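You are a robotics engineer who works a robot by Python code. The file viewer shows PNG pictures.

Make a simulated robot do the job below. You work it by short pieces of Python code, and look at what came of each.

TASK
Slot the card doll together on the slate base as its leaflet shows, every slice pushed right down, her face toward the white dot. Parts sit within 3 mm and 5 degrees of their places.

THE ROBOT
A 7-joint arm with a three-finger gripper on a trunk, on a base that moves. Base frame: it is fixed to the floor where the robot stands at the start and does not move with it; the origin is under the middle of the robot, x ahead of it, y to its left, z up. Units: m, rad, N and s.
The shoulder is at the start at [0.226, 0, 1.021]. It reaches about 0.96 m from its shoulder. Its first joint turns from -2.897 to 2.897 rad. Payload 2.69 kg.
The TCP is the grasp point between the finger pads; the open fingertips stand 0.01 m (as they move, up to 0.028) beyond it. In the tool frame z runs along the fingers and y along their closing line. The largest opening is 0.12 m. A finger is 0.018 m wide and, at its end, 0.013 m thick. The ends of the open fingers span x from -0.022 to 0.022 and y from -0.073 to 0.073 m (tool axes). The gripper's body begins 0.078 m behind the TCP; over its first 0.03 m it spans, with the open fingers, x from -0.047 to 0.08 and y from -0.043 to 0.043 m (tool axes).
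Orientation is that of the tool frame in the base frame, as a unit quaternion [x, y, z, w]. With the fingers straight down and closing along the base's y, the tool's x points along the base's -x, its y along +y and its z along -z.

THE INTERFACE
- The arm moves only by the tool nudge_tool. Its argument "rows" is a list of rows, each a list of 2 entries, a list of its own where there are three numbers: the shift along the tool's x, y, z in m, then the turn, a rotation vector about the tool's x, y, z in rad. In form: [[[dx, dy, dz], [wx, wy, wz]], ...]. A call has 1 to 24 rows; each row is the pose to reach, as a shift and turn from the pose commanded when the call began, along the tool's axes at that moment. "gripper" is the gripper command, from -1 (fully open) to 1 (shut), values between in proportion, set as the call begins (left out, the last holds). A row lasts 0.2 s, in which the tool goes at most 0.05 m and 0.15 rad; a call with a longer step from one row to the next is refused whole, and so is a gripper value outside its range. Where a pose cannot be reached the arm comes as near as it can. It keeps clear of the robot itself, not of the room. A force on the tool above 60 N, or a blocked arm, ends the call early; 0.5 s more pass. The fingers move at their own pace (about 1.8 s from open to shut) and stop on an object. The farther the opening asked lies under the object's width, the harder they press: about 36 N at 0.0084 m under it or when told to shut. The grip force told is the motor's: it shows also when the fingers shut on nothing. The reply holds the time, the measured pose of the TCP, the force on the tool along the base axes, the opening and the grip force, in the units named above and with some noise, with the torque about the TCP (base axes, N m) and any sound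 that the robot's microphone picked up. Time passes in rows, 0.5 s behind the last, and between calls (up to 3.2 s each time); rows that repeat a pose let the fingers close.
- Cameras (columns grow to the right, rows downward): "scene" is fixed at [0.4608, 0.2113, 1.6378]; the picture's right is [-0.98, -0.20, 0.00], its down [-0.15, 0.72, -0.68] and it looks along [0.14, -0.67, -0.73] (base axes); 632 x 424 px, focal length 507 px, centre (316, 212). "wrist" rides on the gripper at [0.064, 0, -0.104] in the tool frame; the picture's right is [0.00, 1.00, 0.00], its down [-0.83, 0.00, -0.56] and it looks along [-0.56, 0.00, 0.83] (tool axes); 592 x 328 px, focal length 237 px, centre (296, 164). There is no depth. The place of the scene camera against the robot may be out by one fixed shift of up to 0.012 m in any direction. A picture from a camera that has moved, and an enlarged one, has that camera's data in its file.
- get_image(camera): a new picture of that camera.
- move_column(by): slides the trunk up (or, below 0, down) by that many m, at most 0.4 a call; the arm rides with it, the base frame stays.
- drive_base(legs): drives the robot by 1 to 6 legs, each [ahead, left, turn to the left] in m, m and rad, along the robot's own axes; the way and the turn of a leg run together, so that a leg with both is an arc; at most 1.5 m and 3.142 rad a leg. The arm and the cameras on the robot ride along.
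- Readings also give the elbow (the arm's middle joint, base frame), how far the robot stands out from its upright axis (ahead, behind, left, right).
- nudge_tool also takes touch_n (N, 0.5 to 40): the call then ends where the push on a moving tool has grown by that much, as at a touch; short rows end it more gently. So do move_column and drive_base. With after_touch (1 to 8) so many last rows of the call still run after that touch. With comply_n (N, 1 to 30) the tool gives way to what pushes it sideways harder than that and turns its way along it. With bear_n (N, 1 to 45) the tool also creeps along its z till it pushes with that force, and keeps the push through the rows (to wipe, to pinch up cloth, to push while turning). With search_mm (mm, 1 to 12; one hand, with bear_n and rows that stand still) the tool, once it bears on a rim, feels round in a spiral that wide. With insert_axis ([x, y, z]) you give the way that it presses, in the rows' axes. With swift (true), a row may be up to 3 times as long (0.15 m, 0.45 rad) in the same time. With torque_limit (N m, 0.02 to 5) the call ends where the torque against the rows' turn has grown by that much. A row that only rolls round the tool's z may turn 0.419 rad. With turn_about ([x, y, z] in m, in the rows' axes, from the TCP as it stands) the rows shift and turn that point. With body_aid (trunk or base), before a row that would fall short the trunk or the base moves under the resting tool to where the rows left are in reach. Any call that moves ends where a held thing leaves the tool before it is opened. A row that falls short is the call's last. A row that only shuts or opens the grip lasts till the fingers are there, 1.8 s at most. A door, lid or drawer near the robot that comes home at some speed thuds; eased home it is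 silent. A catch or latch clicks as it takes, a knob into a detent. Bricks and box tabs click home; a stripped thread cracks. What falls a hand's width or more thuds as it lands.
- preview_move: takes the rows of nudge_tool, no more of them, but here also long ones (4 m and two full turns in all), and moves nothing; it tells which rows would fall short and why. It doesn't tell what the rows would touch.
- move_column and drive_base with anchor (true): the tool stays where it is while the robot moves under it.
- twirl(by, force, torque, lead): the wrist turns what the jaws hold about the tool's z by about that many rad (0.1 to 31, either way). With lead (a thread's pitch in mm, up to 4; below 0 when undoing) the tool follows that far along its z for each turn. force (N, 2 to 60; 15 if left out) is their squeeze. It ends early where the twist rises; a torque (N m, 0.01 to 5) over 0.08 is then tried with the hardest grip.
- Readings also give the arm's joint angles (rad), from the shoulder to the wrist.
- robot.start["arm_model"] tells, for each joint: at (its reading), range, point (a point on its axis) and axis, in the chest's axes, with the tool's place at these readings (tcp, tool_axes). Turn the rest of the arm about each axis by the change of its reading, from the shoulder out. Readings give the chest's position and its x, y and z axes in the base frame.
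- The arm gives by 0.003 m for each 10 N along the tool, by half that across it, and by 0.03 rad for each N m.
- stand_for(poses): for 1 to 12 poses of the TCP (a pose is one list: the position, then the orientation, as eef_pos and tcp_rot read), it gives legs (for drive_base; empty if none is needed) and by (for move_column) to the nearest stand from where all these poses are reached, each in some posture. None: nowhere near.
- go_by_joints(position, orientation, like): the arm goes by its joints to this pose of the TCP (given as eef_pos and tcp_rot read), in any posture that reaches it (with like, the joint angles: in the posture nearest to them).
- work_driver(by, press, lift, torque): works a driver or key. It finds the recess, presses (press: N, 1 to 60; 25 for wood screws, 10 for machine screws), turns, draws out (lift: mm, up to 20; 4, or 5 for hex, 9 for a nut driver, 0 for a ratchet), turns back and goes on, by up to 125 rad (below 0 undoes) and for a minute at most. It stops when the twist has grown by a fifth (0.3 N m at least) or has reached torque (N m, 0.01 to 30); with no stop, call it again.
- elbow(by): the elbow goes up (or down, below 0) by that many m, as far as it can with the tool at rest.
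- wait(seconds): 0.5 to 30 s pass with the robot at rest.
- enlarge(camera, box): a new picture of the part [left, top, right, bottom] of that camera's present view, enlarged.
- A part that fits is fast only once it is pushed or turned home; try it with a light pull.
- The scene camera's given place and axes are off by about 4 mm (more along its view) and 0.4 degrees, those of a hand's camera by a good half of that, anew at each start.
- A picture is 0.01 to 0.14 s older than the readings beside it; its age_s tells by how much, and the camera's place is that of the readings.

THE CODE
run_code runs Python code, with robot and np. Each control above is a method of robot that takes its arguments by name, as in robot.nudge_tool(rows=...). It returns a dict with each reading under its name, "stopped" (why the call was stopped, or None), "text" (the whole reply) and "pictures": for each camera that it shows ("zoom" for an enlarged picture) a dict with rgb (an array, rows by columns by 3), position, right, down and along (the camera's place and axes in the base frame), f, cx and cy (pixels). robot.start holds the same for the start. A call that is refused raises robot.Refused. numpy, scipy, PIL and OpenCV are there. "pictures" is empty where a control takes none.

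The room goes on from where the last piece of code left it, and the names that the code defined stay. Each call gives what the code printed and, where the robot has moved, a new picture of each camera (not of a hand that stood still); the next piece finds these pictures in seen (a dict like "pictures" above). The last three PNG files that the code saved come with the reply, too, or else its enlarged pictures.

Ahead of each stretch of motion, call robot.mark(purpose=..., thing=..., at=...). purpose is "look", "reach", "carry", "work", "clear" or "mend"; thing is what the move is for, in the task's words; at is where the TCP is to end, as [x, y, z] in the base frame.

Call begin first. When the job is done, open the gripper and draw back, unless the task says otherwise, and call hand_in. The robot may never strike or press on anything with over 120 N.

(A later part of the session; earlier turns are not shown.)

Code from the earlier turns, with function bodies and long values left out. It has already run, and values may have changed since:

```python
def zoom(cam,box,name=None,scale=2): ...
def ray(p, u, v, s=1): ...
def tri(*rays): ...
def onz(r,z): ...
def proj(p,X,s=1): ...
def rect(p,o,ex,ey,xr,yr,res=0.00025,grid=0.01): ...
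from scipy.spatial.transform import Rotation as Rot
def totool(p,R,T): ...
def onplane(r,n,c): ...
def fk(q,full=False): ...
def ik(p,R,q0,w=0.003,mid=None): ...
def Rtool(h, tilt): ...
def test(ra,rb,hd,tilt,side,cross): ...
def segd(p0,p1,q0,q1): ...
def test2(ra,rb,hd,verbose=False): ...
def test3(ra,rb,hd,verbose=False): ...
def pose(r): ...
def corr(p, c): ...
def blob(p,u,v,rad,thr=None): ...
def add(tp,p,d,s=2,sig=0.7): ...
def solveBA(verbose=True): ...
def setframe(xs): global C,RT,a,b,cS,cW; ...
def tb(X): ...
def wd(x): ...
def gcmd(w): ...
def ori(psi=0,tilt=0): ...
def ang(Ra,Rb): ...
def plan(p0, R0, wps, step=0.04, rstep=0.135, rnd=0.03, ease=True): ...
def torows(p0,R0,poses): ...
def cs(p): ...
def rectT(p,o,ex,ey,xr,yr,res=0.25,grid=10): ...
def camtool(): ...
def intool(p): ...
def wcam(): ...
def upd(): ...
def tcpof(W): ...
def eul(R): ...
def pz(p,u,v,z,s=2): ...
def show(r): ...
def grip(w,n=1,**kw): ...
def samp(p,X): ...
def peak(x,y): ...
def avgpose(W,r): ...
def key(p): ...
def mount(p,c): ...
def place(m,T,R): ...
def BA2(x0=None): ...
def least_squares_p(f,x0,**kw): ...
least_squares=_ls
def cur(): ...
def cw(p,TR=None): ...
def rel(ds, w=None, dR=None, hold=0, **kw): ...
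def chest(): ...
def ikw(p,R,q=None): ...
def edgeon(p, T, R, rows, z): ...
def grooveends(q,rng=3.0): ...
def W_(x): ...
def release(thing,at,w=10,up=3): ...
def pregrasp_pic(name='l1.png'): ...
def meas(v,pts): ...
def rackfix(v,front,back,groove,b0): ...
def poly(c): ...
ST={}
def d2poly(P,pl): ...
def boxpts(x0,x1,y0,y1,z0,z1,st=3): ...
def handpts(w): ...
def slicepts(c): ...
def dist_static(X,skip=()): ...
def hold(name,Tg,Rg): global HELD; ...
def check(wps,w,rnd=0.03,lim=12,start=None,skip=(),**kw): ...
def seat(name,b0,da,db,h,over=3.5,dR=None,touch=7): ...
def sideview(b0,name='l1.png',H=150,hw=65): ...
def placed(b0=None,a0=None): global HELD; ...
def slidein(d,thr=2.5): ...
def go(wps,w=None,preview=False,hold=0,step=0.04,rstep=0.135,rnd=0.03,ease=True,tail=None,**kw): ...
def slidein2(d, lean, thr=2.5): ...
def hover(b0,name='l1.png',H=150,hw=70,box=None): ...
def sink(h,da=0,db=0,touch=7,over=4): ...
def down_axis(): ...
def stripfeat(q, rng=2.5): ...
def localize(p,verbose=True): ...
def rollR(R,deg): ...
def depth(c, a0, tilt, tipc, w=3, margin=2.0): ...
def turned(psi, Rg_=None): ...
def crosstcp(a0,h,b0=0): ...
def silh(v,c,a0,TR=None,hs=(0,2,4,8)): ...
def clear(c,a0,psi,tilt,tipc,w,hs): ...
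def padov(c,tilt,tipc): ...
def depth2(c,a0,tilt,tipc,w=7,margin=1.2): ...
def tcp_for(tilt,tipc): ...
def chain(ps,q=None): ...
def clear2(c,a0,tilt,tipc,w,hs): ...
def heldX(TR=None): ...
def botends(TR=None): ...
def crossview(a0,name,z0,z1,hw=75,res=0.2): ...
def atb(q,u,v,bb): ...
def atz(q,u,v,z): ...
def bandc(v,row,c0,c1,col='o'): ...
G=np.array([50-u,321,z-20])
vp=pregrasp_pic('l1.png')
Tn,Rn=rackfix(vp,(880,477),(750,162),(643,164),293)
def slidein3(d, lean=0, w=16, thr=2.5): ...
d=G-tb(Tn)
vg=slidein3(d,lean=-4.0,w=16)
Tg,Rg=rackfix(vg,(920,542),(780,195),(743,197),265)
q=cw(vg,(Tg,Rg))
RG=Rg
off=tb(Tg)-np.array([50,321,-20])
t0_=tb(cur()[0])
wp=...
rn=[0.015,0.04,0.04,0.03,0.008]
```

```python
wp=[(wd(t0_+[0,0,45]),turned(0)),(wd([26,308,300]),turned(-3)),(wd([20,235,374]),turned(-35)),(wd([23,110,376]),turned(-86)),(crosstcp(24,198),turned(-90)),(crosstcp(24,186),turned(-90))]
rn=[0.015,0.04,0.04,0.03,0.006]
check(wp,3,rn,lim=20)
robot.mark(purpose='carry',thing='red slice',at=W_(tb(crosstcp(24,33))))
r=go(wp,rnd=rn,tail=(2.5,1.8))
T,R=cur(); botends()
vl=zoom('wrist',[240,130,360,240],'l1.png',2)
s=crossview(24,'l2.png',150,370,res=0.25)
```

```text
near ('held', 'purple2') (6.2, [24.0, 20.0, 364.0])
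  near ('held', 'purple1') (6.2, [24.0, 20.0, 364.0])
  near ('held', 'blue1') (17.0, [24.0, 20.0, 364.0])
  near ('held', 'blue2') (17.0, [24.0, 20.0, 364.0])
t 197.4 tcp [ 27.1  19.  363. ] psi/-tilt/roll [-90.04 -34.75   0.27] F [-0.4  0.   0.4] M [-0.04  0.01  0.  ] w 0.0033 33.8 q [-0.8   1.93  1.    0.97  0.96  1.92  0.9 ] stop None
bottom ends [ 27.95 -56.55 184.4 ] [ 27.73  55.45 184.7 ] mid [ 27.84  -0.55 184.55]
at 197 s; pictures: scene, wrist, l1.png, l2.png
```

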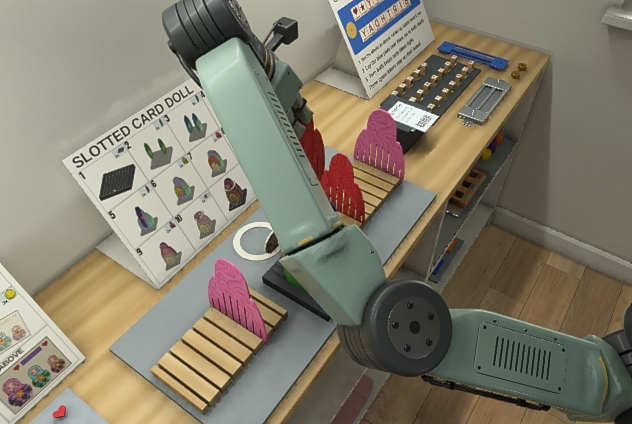

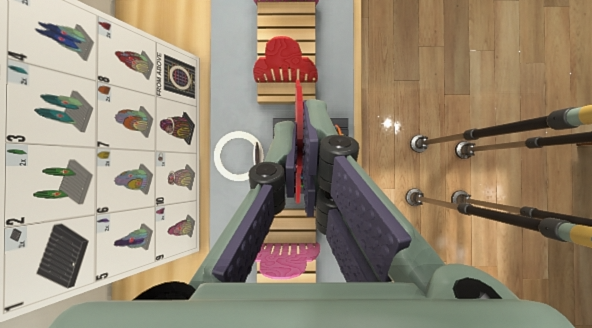

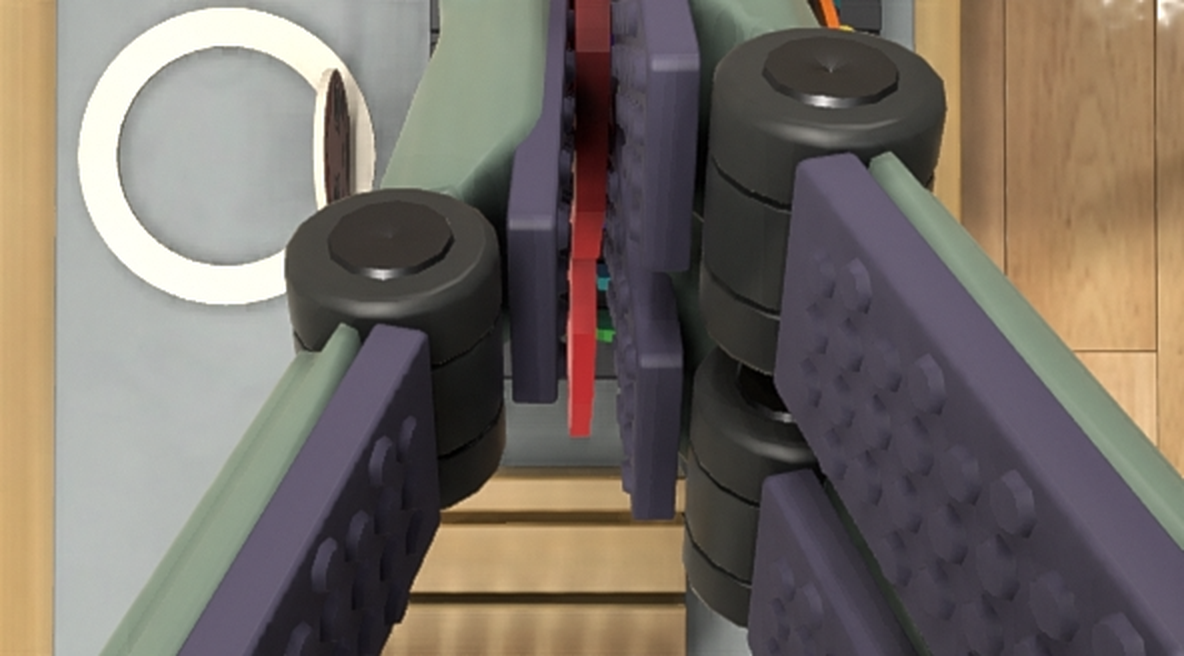

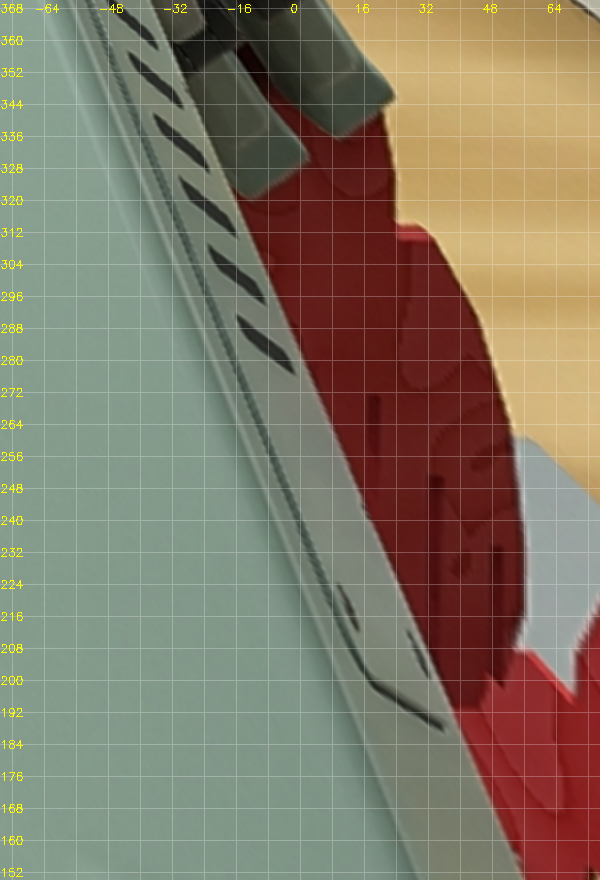

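```python
vt=zoom('wrist',[255,72,355,142],'l1.png',2)
vb=zoom('wrist',[270,170,330,215],'l2.png',2)
```

```text
at 197 s; pictures: l1.png, l2.png
```

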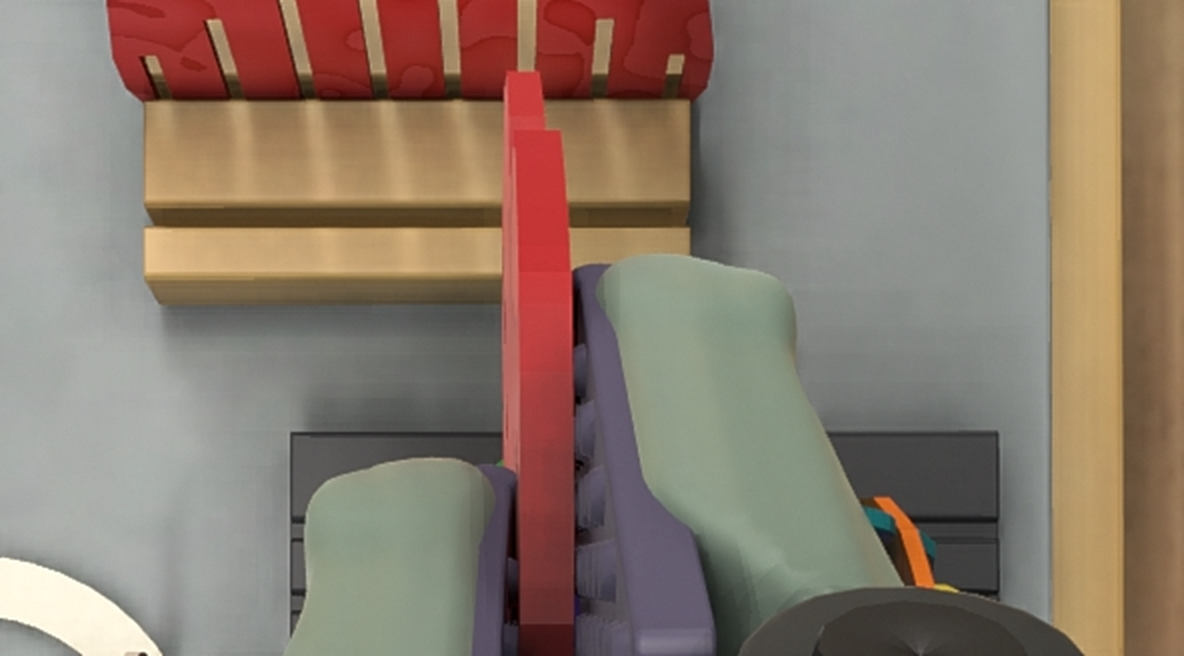

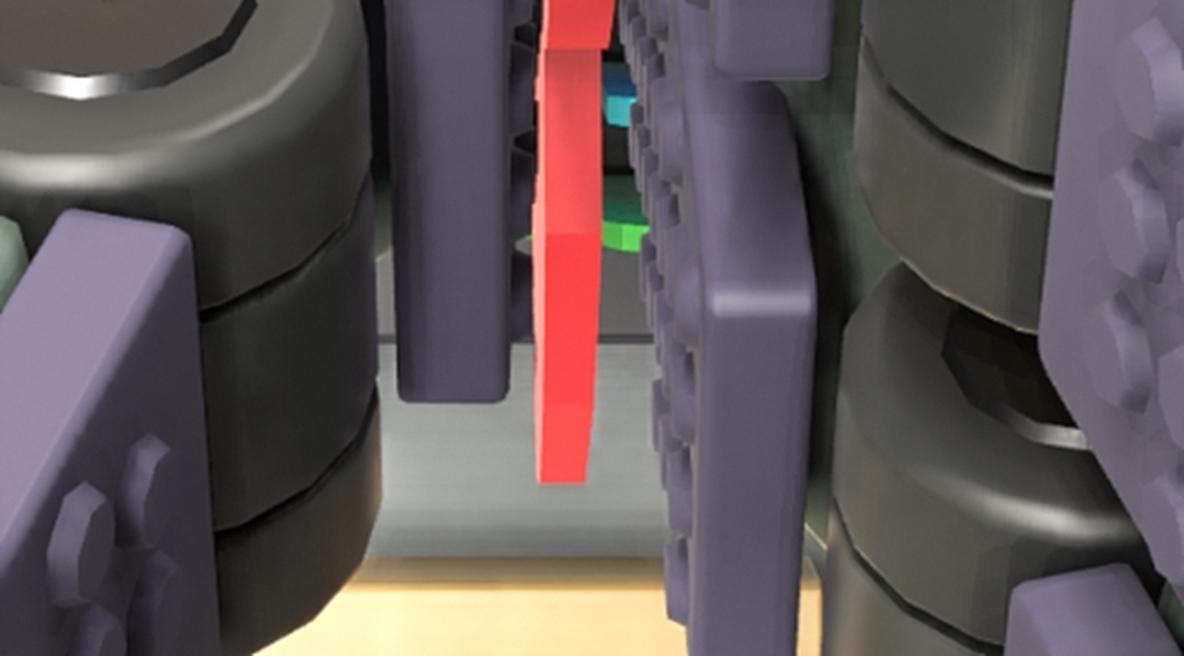

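```python
def basefix(obs):
    # obs: (pic,u,v,a or None,b or None) on the base top
    T,R=cur()
    def f(x):
        TR=(T+RT@x[:3]/1000,Rot.from_rotvec(RT@np.radians(x[3:])).as_matrix()@R); o=[]
        for pic,u,v,aa,bb in obs:
            X=pz(cw(pic,TR),u,v,0)
            if aa is not None: o.append((X[0]-aa)/0.2)
            if bb is not None: o.append((X[1]-bb)/0.2)
        return np.r_[o,x[:3]/0.8,x[3:]/0.07]
    s=least_squares(f,np.zeros(6)); x=s.x; print('fix',x.round(2),'res',(s.fun[:-6]*0.2).round(2))
    return T+RT@x[:3]/1000,Rot.from_rotvec(RT@np.radians(x[3:])).as_matrix()@R
def plane(pts,h):
    P=np.array(pts); A=np.c_[np.ones(len(P)),P[:,1],P[:,2]-h]; c,*_=np.linalg.lstsq(A,P[:,0],rcond=None)
    print('a at bottom centre %.2f  yaw(far end to +a) %.2f deg  lean(top to +a) %.2f deg'%(c[0],-np.degrees(c[1]),np.degrees(c[2])),'res',(A@c-P[:,0]).round(2)); return c
TRf=basefix([(vt,291.5,433,77.65,-77.65),(vt,998,432,-77.65,-77.65),(vb,450,344,None,77.65)])
e0,e1=botends(TRf); h=(e0[2]+e1[2])/2
q1,q2=cw(vt,TRf),cw(vb,TRf); print('cam',tb(q1['position']))
pts=[pz(q1,524,72,h+99.6),pz(q1,538,131,h+152),pz(q1,546,624,h+175),pz(q2,573,234,h+119.5),pz(q2,563,484,h+62)]
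print(np.round(pts,2)); plane(pts,h)
print(pz(q2,573,49,h+119.5),pz(q2,573,49,h+142))
```

```text
fix [-0.11  0.03  0.26  0.    0.   -0.02] res [ 0.02  0.1  -0.01 -0.04 -0.06]
bottom ends [ 27.82 -56.53 184.66] [ 27.63  55.47 184.96] mid [ 27.72  -0.53 184.81]
cam [ 28.8446  24.0658 486.6404]
[[ 27.88 -51.32 284.41]
 [ 27.18 -27.76 336.81]
 [ 26.98   8.55 359.81]
 [ 27.25  38.33 304.31]
 [ 27.44  60.13 246.81]]
a at bottom centre 28.27  yaw(far end to +a) 0.31 deg  lean(top to +a) -0.42 deg res [-0.06  0.12 -0.04 -0.06  0.05]
[ 27.2459  28.5722 304.3063] [ 27.4432  28.0161 326.8063]
at 197 s; pictures: none, as the robot has not moved
```

```python
robot.mark(purpose='work',thing='red slice',at=W_(tb(crosstcp(24,33))))
zs=[0.5,3,7,14,26,45,65,85,100,115,130,143,149,151.5]
r=rel([[-3.1,0.7,-z] for z in zs],dR=[[0,0.36,-0.27]]*len(zs),touch_n=3)
T,R=cur(); botends()
v=zoom('wrist',[200,50,400,250],'l1.png',2)
s=zoom('scene',[260,130,380,330],'l2.png',2)
```

```text
t 204.5 tcp [ 22.8  20.4 215. ] psi/-tilt/roll [-90.08 -34.8   -0.52] F [ 0.5 -0.6  2.4] M [-0.11 -0.08  0.03] w 0.0033 33.3 q [-0.96  1.65  1.08  1.37  1.06  1.72  0.88] stop stopped in row 14: the force on the tool changed by as much as was asked; the commanded pose now lies on the row's line, as far along as the tool got
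    ["stopped in row 14: the force on the tool changed by as much as was asked; the commanded pose now lies on the row's line, as far along as the tool got"]
bottom ends [ 21.   -55.35  36.47] [21.74 56.65 36.68] mid [21.37  0.65 36.57]
at 205 s; pictures: scene, wrist, l1.png, l2.png
```

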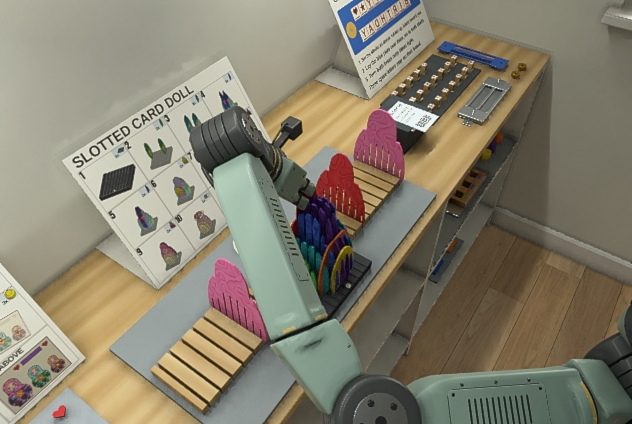

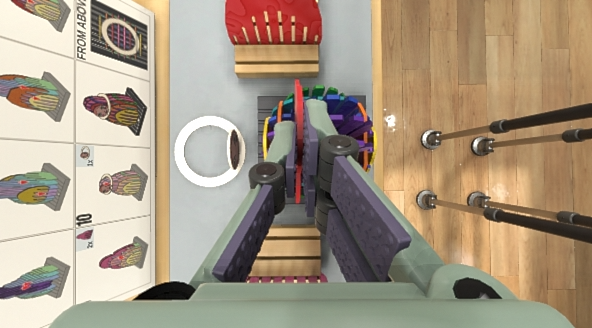

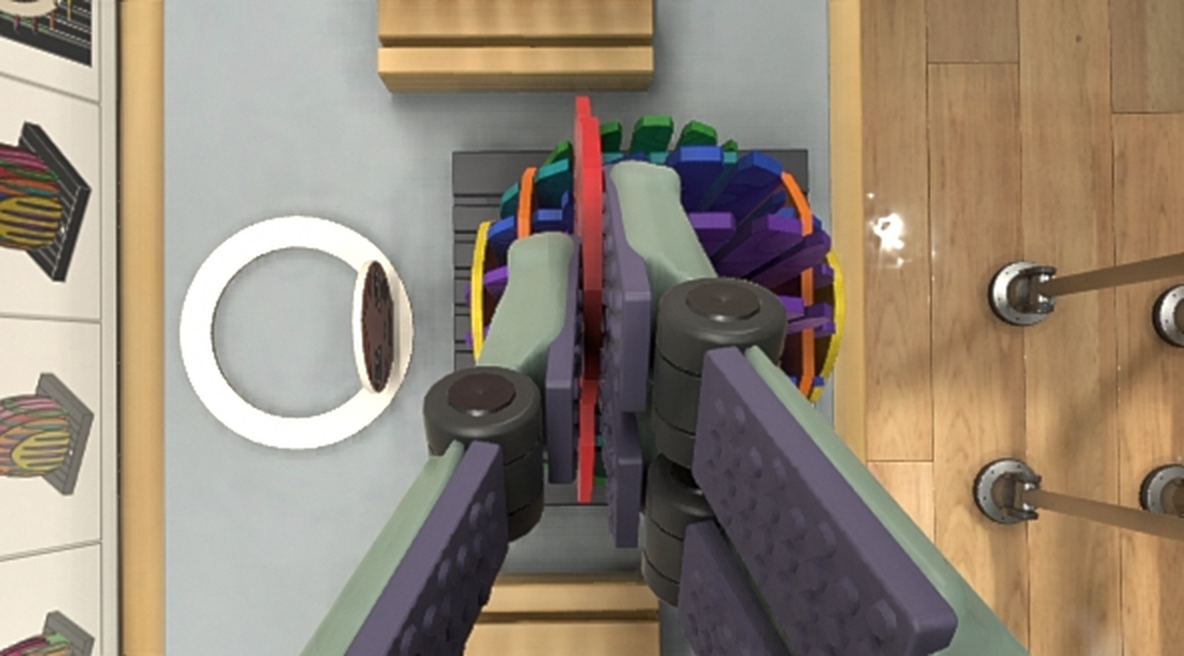

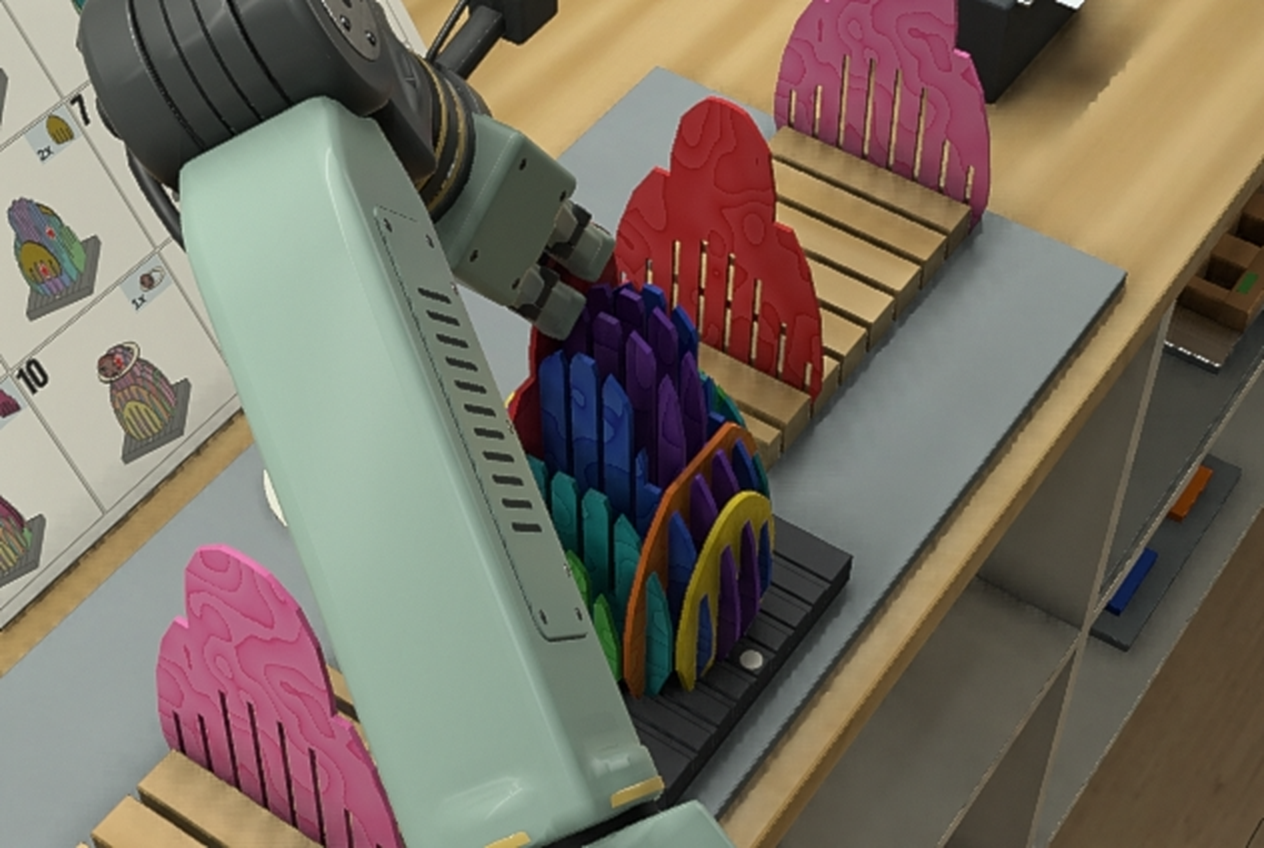

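```python
robot.mark(purpose='clear',thing='red slice',at=W_(tb(cur()[0])+[1,0,0.5]))
r=rel([[0.6,0,0],[1.0,0,0.5]],w=8)
T,R=cur(); v=zoom('wrist',[240,70,360,220],'l1.png',2)
silh(v,'red',23.8,hs=(0,4,8,16,30)); print(proj(cw(v),wd([[23.8,38.3,119.5],[23.8,38.3,123.5],[23.8,-51,99.6]]),2).round(1))
s=zoom('scene',[260,170,380,330],'l2.png',2)
```

```text
t 205.4 tcp [ 22.3  20.9 215.7] psi/-tilt/roll [-90.1  -34.77  -0.51] F [ 0.2 -0.1 -0.4] M [ 0.01 -0.01  0.03] w 0.0082 0.0 q [-0.96  1.65  1.08  1.37  1.06  1.72  0.88] stop None
0 [570.2  95.9] [ 24. -54.  90.] [573.1 558.9] [24. 63. 48.]
4 [570.3  90.6] [ 24. -54.  94.] [573.2 560.8] [24. 63. 52.]
8 [570.3  85. ] [ 24. -54.  98.] [573.3 562.7] [24. 63. 56.]
16 [570.5  73.3] [ 24. -54. 106.] [573.5 566.6] [24. 63. 64.]
30 [570.8  50.9] [ 24. -54. 120.] [573.9 574.1] [24. 63. 78.]
[[574.5 485.2]
 [574.6 486.2]
 [570.5  95.6]]
at 205 s; pictures: scene, wrist, l1.png, l2.png
```

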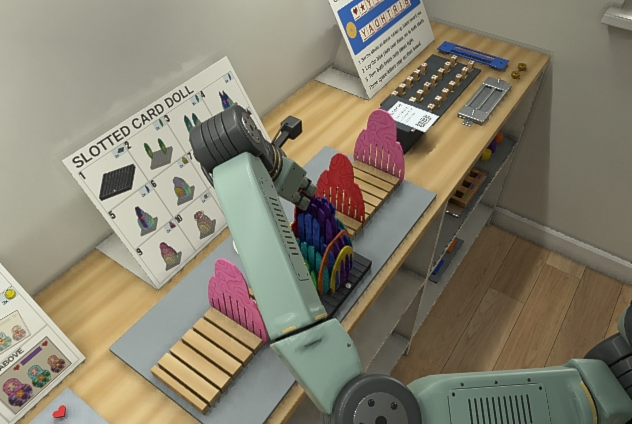

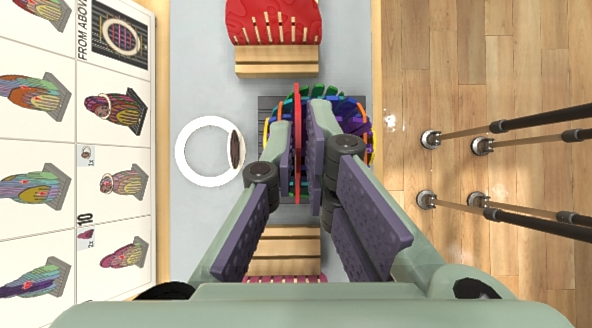

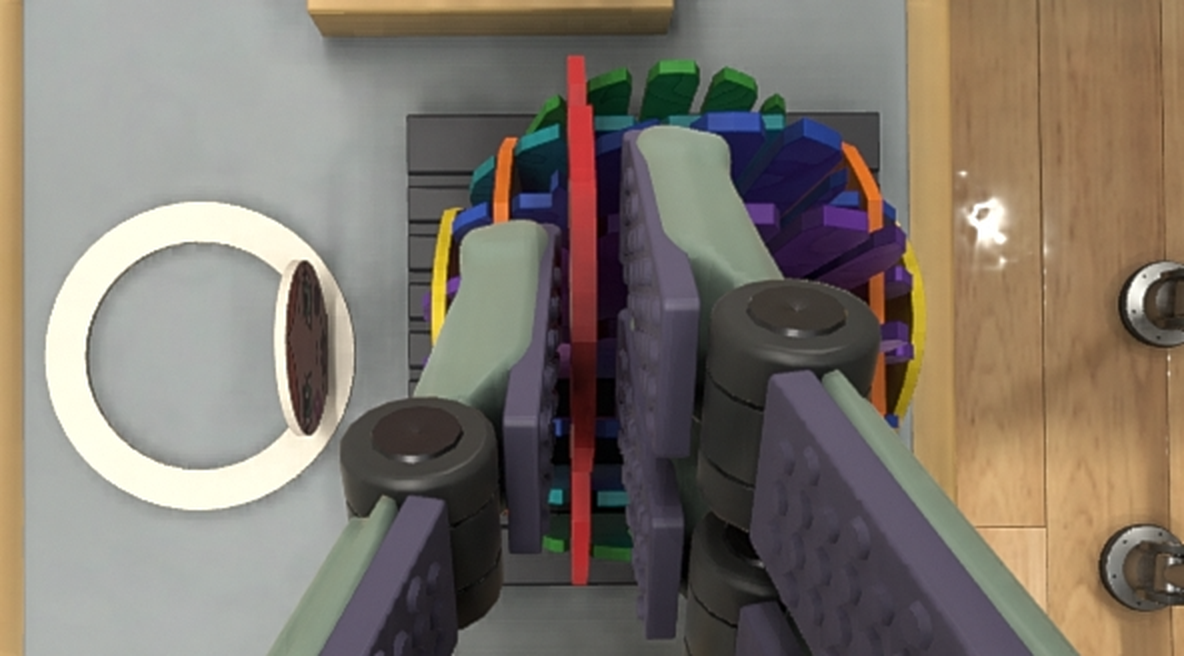

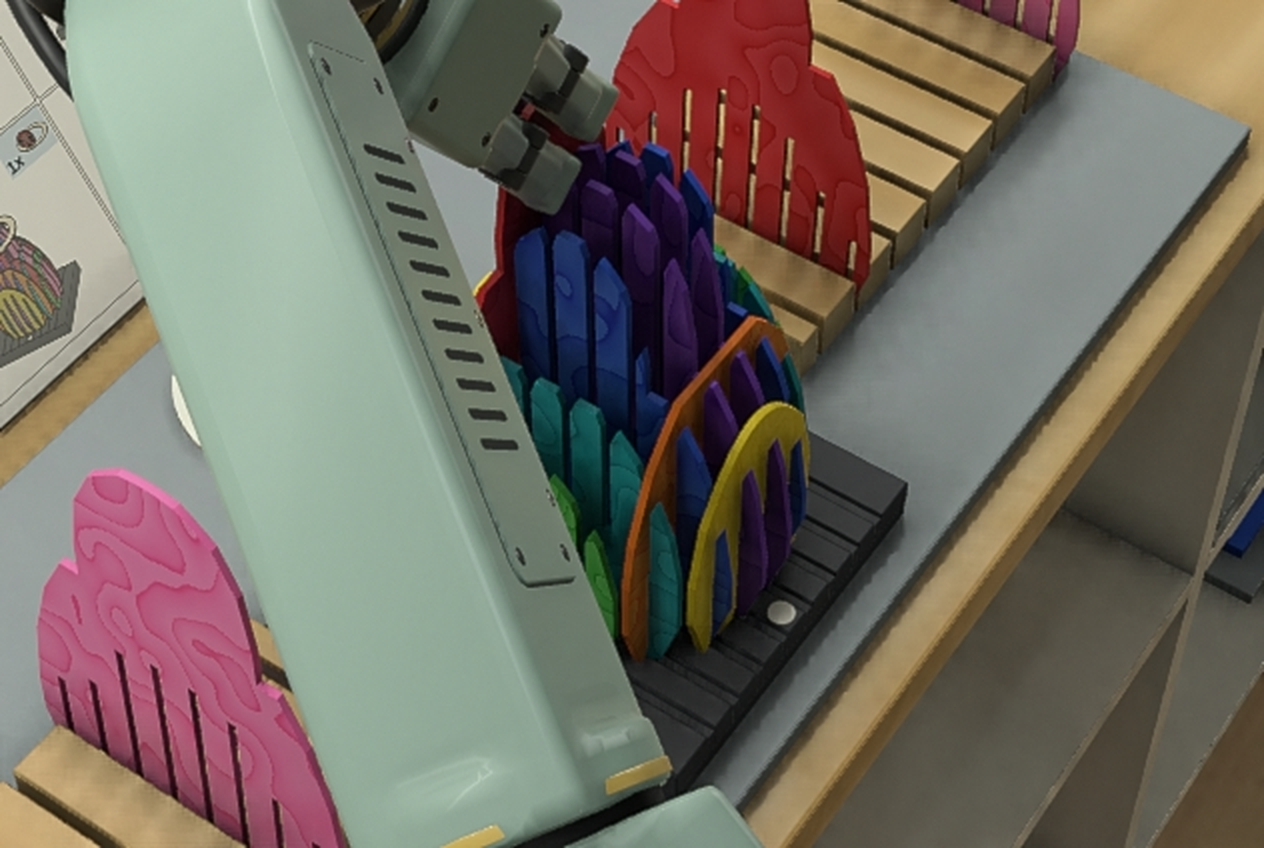

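```python
TRf=basefix([(v,407,115,77.65,-77.65),(v,879,113,-77.65,-77.65),(v,540,585,None,77.65)])
q=cw(v,TRf)
for nm,uu,vv_,zz in(('green1',675,67,99.5),('teal1',612,123,118),('blue1',735,122,178.3),('purple1',762,214,187.6),('green2',615,553,95),('teal2',612,498,118)): print(nm,pz(q,uu,vv_,zz).round(1))
vz=zoom('wrist',[275,76,345,116],'l1.png',2)
s=zoom('scene',[300,190,360,290],'l2.png',2)
```

```text
fix [ 0.73 -0.37  0.9  -0.   -0.03  0.06] res [ 0.24  0.14 -0.28  0.26 -0.38]
green1 [  0.2 -58.3  99.5]
teal1 [ 15.9 -39.8 118. ]
blue1 [ -0.6 -22.1 178.3]
purple1 [ -3.   -5.7 187.6]
green2 [14.9 55.4 95. ]
teal2 [ 16.5  40.9 118. ]
at 205 s; pictures: l1.png, l2.png
```

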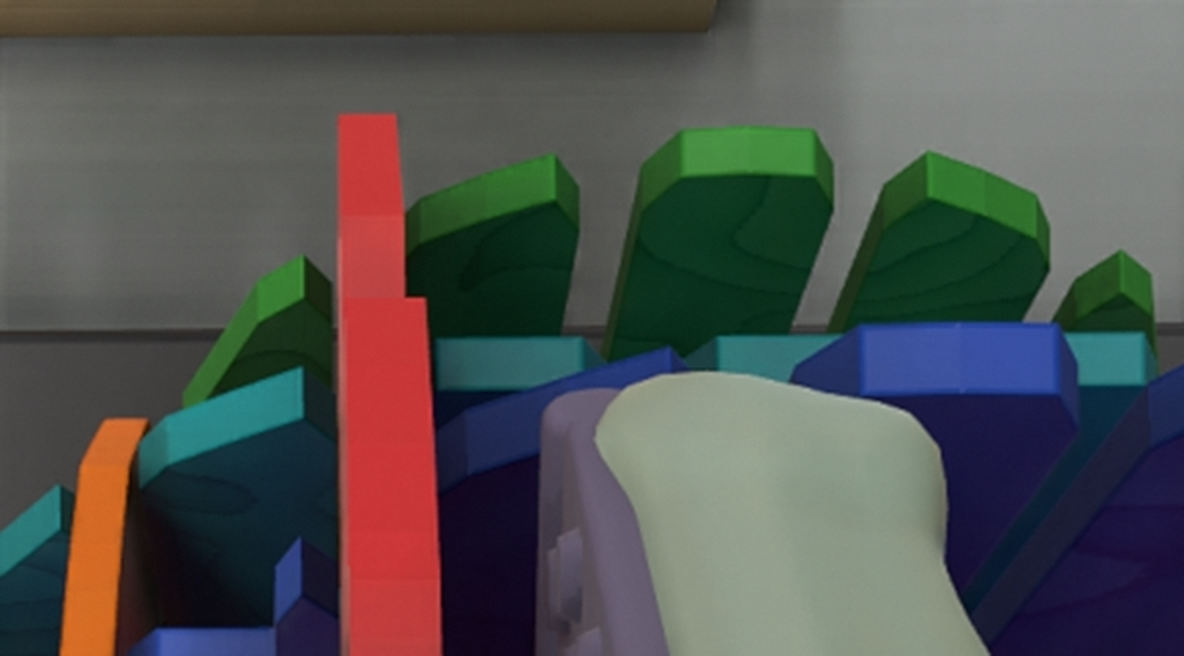

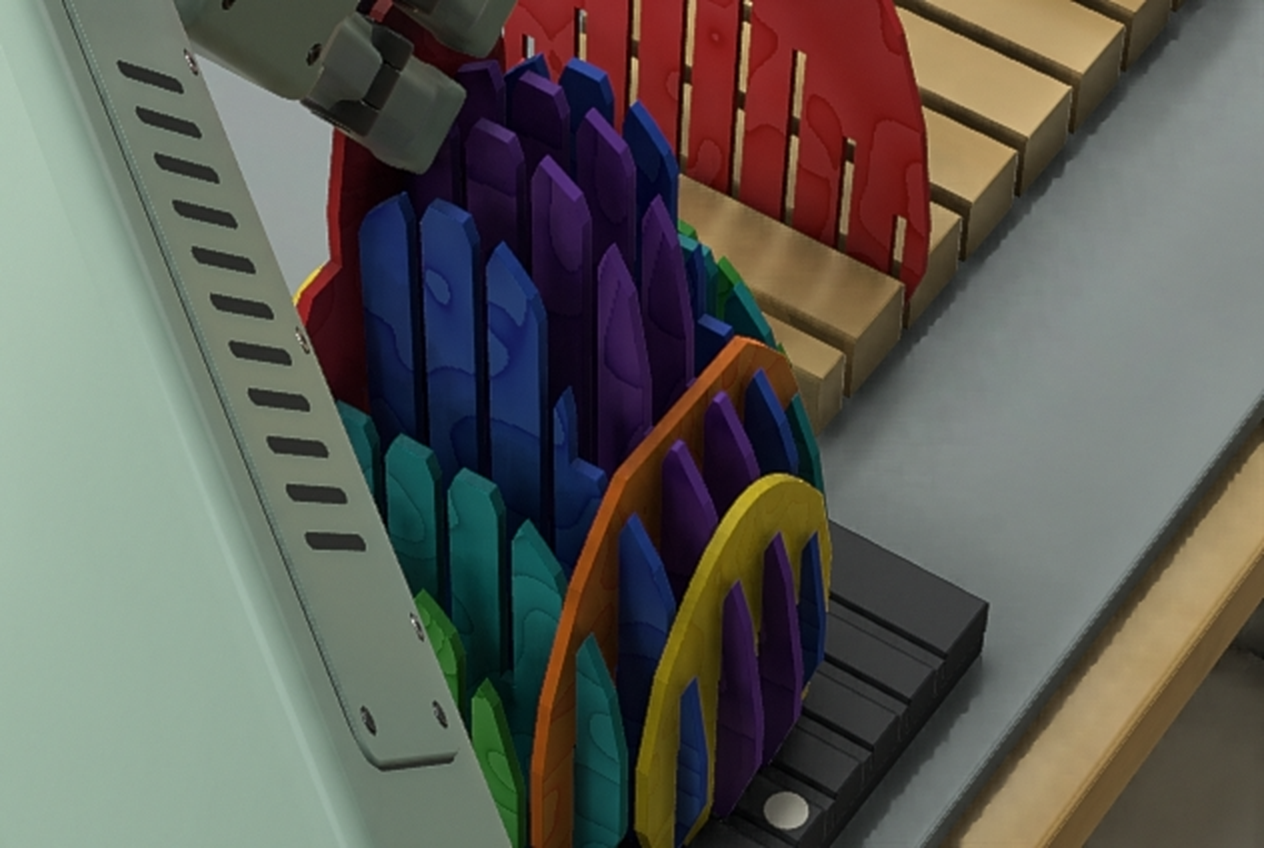

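```python
vn=zoom('wrist',[270,170,330,215],'l1.png',2)
v0=zoom('wrist',[200,50,400,250],'l2.png',2)
```

```text
at 205 s; pictures: l1.png, l2.png
```

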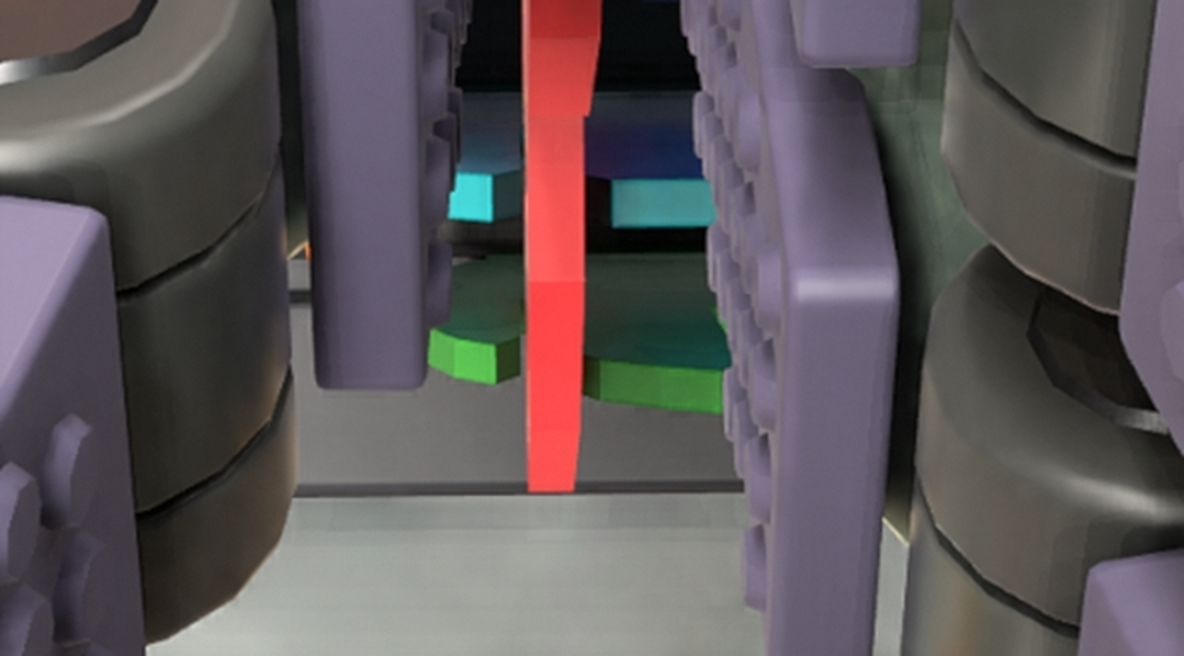

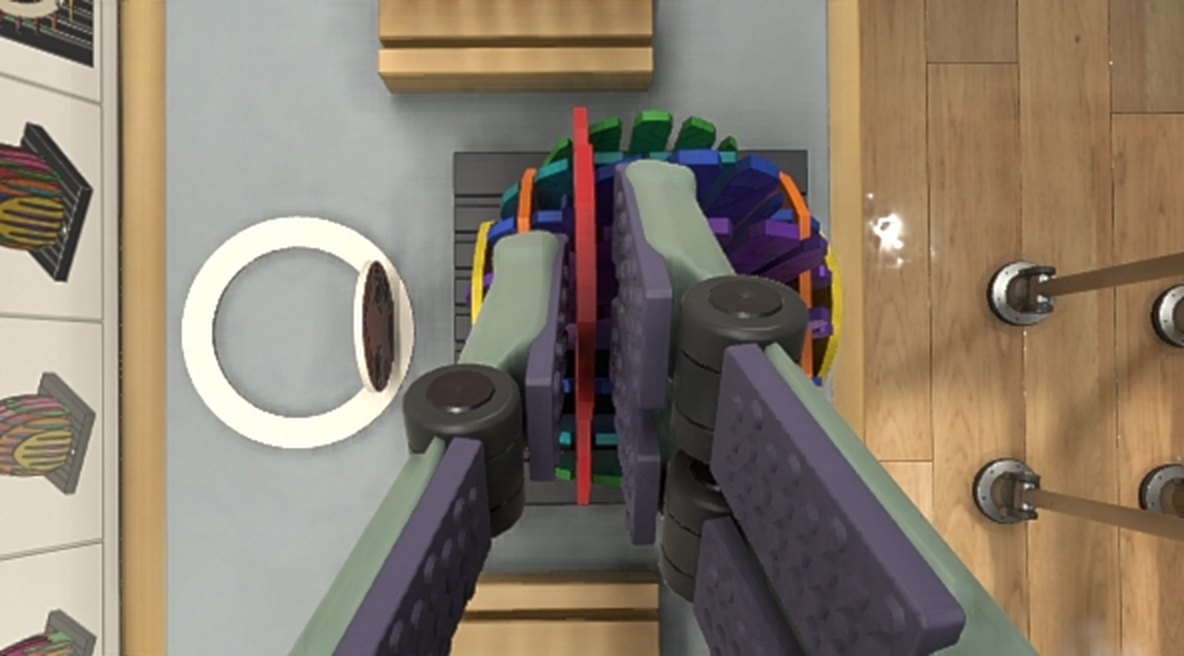

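```python
def fitslice(obs,a0,TR,x0=(0,33,0)):
    def f(x):
        c,s_=np.cos(np.radians(x[2])),np.sin(np.radians(x[2])); o=[]
        for pic,vv_,(u,z) in obs:
            X=[a0,x[0]+c*u+s_*z,x[1]-s_*u+c*z]; q=cw(pic,TR); o.append((proj(q,wd(X),2)[1]-vv_)/(2*q['f']/200))
        return o
    s=least_squares(f,x0); print('b at bottom %.2f  h %.2f  top to +b %.2f deg'%tuple(s.x),np.round(s.fun,2)); return s.x
RF={'farsil':(-50.7,99.6),'farhead':(-27.1,152),'nearsh':(38.9,119.5),'nearlow':(60.7,62),'farsh':(-38.9,119.5)}
fitslice([(vz,114,RF['farsil']),(vz,215,RF['farsh']),(vz,298,RF['farhead']),(vn,281,RF['nearsh']),(vn,491,RF['nearlow'])],23.8,TRf)
print(tb(TRf[0]),eul(TRf[1]))
```

```text
b at bottom -0.67  h 35.72  top to +b 2.21 deg [-0.18  0.62 -0.41  0.25 -0.28]
[ 23.0062  20.4919 216.5898] [-90.0599 -34.7747  -0.479 ]
at 205 s; pictures: none, as the robot has not moved
```

```python
ST['red2']=('red',np.array([24,4,37.]),1); HELD=None
Rq=ori(0,35); zt_=RT.T@Rq[:,2]
tipP=np.array([0,-82,90.]); PP=tipP-23.5*zt_; print(PP)
t0_=tb(cur()[0])
wp=[(wd(t0_+[0.7,17,27]),ori(-90,35)),(wd([0,5,268]),ori(-65,35)),(wd([-40,-80,225]),ori(-8,35)),(wd(PP+[-18,-3,40]),Rq),(wd(PP),Rq)]
rn=[0.012,0.04,0.04,0.02]
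check(wp,8.2,rn,lim=20)
chain([(tb(p_),R_) for p_,R_ in wp])
check([(wd(PP+[0,8,0]),Rq)],8.2,start=(wd(PP),Rq),lim=20)
```

```text
[-13.479  -82.     109.2501]
  near ('hand', 'blue2') (10.6, [22.0, 24.0, 221.0])
  near ('hand', 'purple2') (11.6, [22.0, 24.0, 221.0])
  near ('hand', 'red2') (0.8, [22.0, 24.0, 221.0])
  near ('hand', 'green1') (7.1, [-13.0, -82.0, 109.0])
  near ('hand', 'teal1') (16.5, [-13.0, -82.0, 109.0])
[ 23.  38. 243.] [-1.01  1.8   1.2   1.3   0.89  1.67  0.97] 0.0001 0.34
[ -0.   5. 268.] [-1.07  1.72  0.99  1.62  1.14  1.56  0.33] 0.0 0.45
[-40. -80. 225.] [-0.93  1.81  1.06  2.08  1.66  1.64 -1.13] 0.0001 0.35
[-31. -85. 149.] [-0.9   1.77  1.24  2.15  1.82  1.61 -1.35] 0.0 0.4
[-13. -82. 109.] [-0.9   1.71  1.33  2.15  1.92  1.56 -1.34] 0.0 0.42
  near ('hand', 'green1') (-0.9, [-13.0, -74.0, 109.0])
  near ('hand', 'teal1') (9.0, [-13.0, -74.0, 109.0])
  near ('hand', 'red2') (14.7, [-13.0, -74.0, 109.0])
at 205 s; pictures: none, as the robot has not moved
```

```python
robot.mark(purpose='mend',thing='green slice under the red slice',at=W_(PP+[0,8,0]))
r=go(wp,rnd=rn)
T,R=cur(); v=zoom('wrist',[200,50,360,190],'l1.png',2)
s=zoom('scene',[260,170,380,330],'l2.png',2)
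```

```text
t 209.0 tcp [-12.9 -83.3 109.1] psi/-tilt/roll [  0.21 -34.99   0.11] F [-0.3  0.1  0.3] M [-0.04  0.    0.02] w 0.0082 0.1 q [-0.91  1.83  1.4   2.14  1.86  1.44 -1.39] stop None
at 209 s; pictures: scene, wrist, l1.png, l2.png
```

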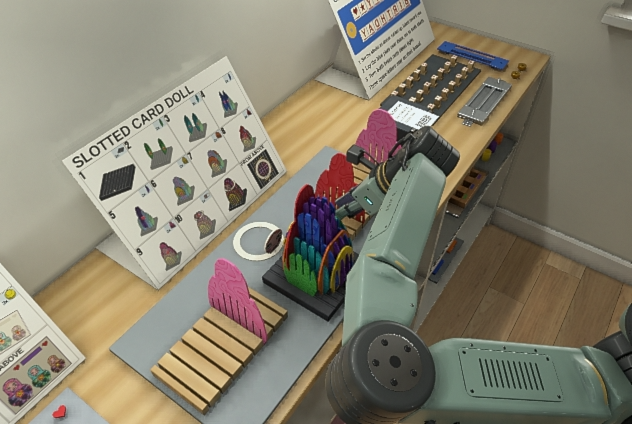

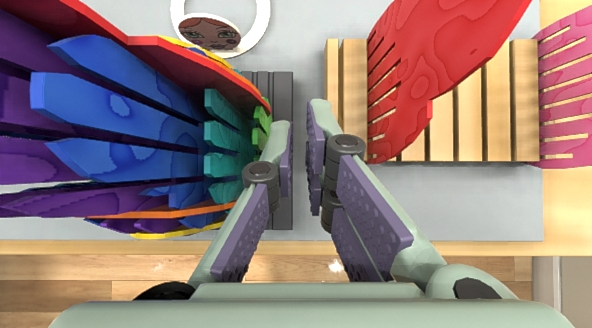

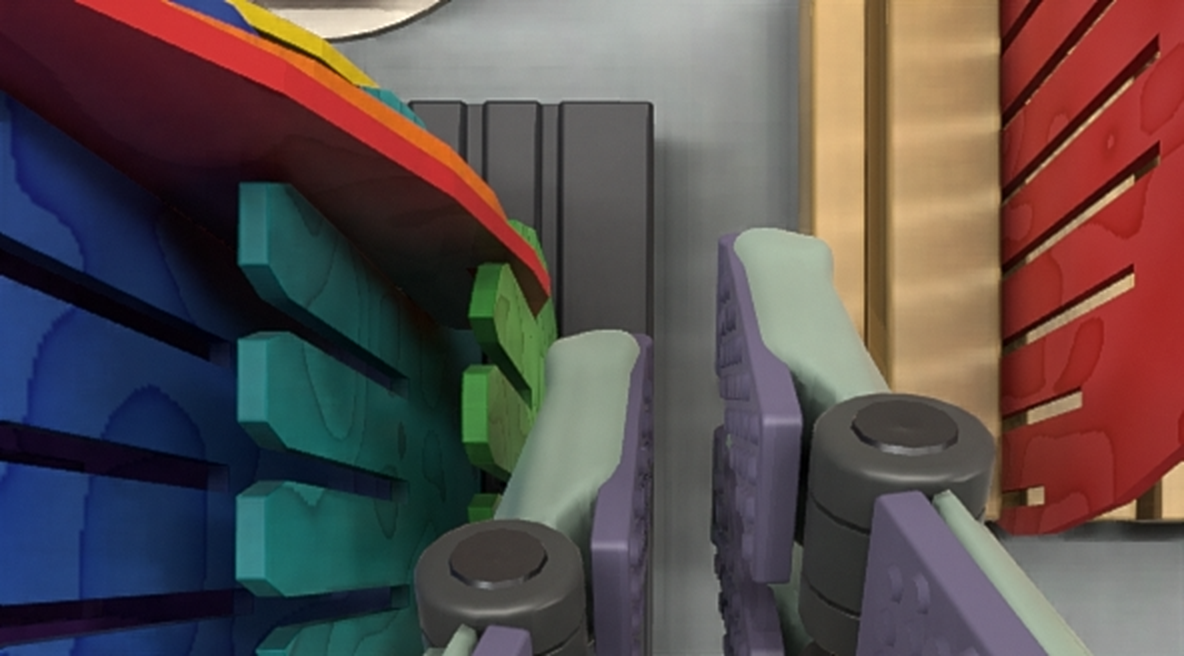

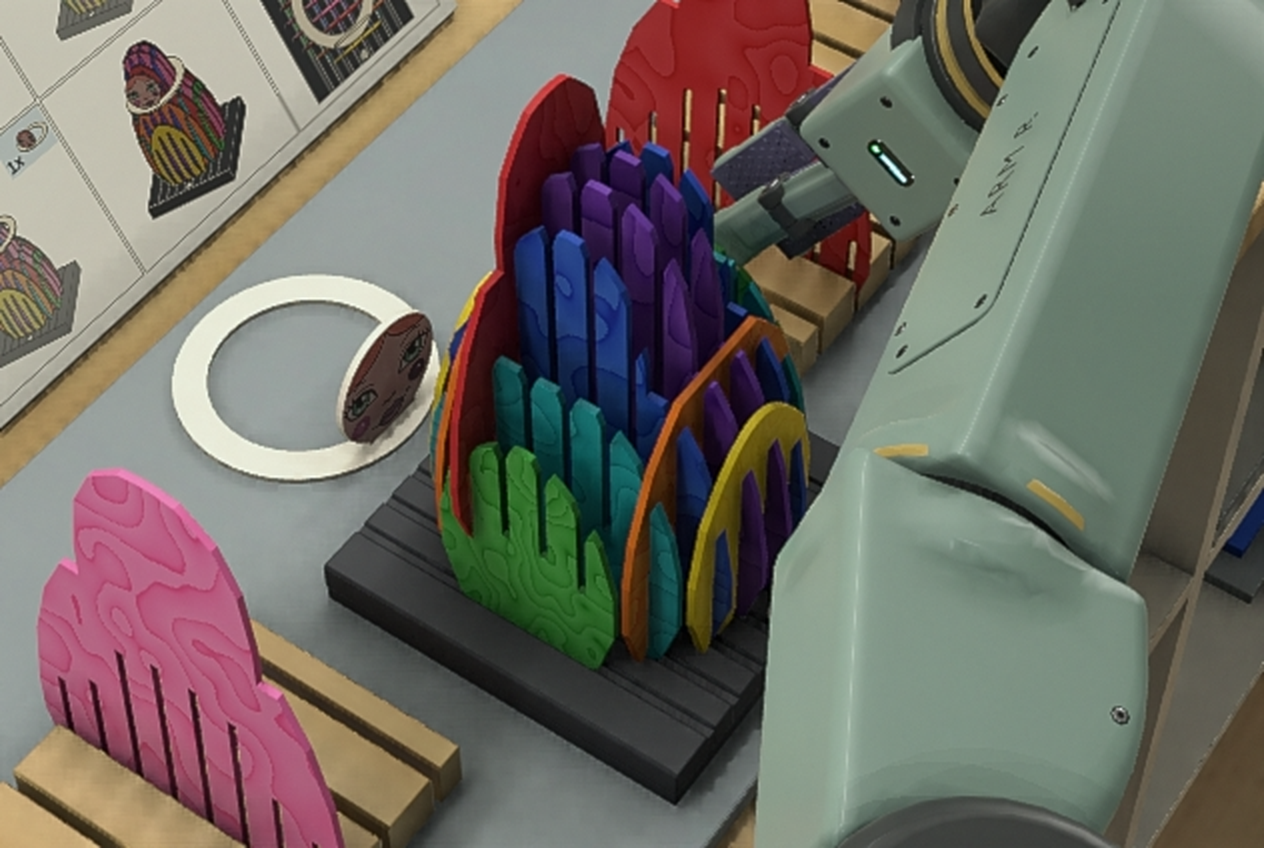

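```python
q=cw(v); print('green top',pz(q,476,405,99.5).round(2),'outer',pz(q,489,405,99.5).round(2),'base corner',pz(q,653,103,0).round(2),'finger outer tip',pz(q,549,350,95).round(2))
vz=zoom('wrist',[240,92,300,132],'l1.png',2)
```

```text
green top [ -0.47 -58.17  99.5 ] outer [ -0.46 -59.73  99.5 ] base corner [ 77.   -77.88   0.  ] finger outer tip [  7.02 -66.42  95.  ]
at 209 s; pictures: l1.png
```

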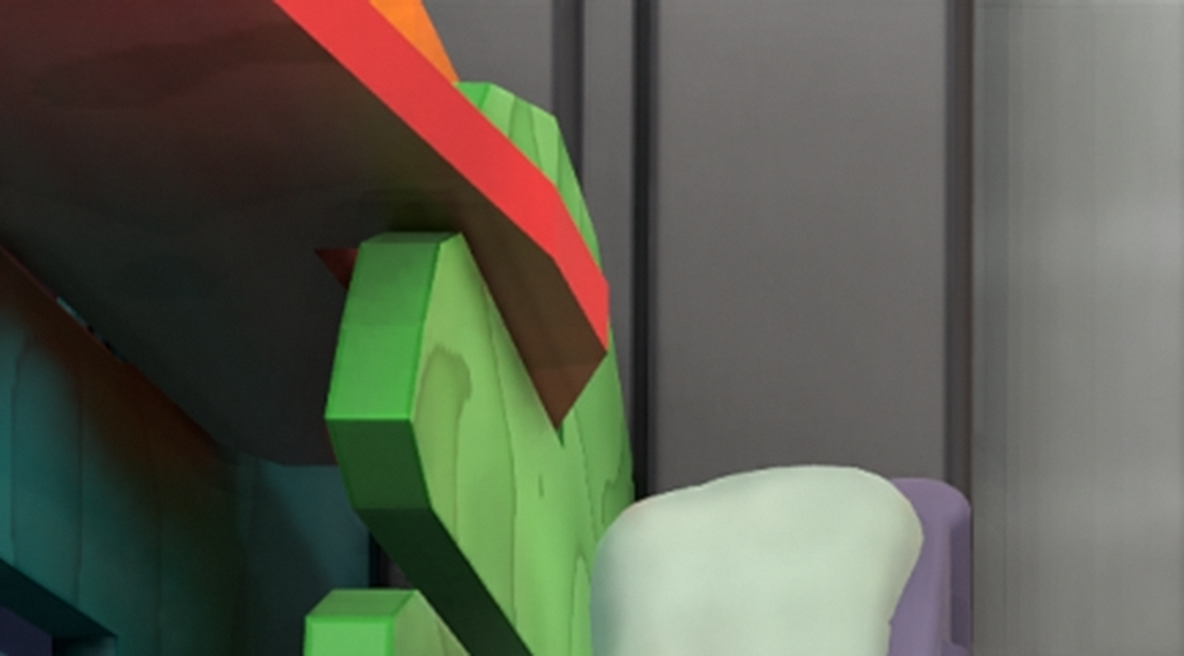

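```python
r=rel([[0,3.5,0],[0,5.8,0],[0,7.2,0],[0,8.6,0]],touch_n=2)
T,R=cur(); v=zoom('wrist',[200,50,360,190],'l1.png',2)
s=zoom('scene',[260,170,380,330],'l2.png',2)
```

```text
t 210.1 tcp [-13.  -74.6 109.4] psi/-tilt/roll [  0.18 -34.97   0.01] F [ 1.3  0.  -0.3] M [-0.01 -0.01  0.01] w 0.0082 0.0 q [-0.94  1.83  1.4   2.15  1.86  1.44 -1.37] stop None
at 210 s; pictures: scene, wrist, l1.png, l2.png
```

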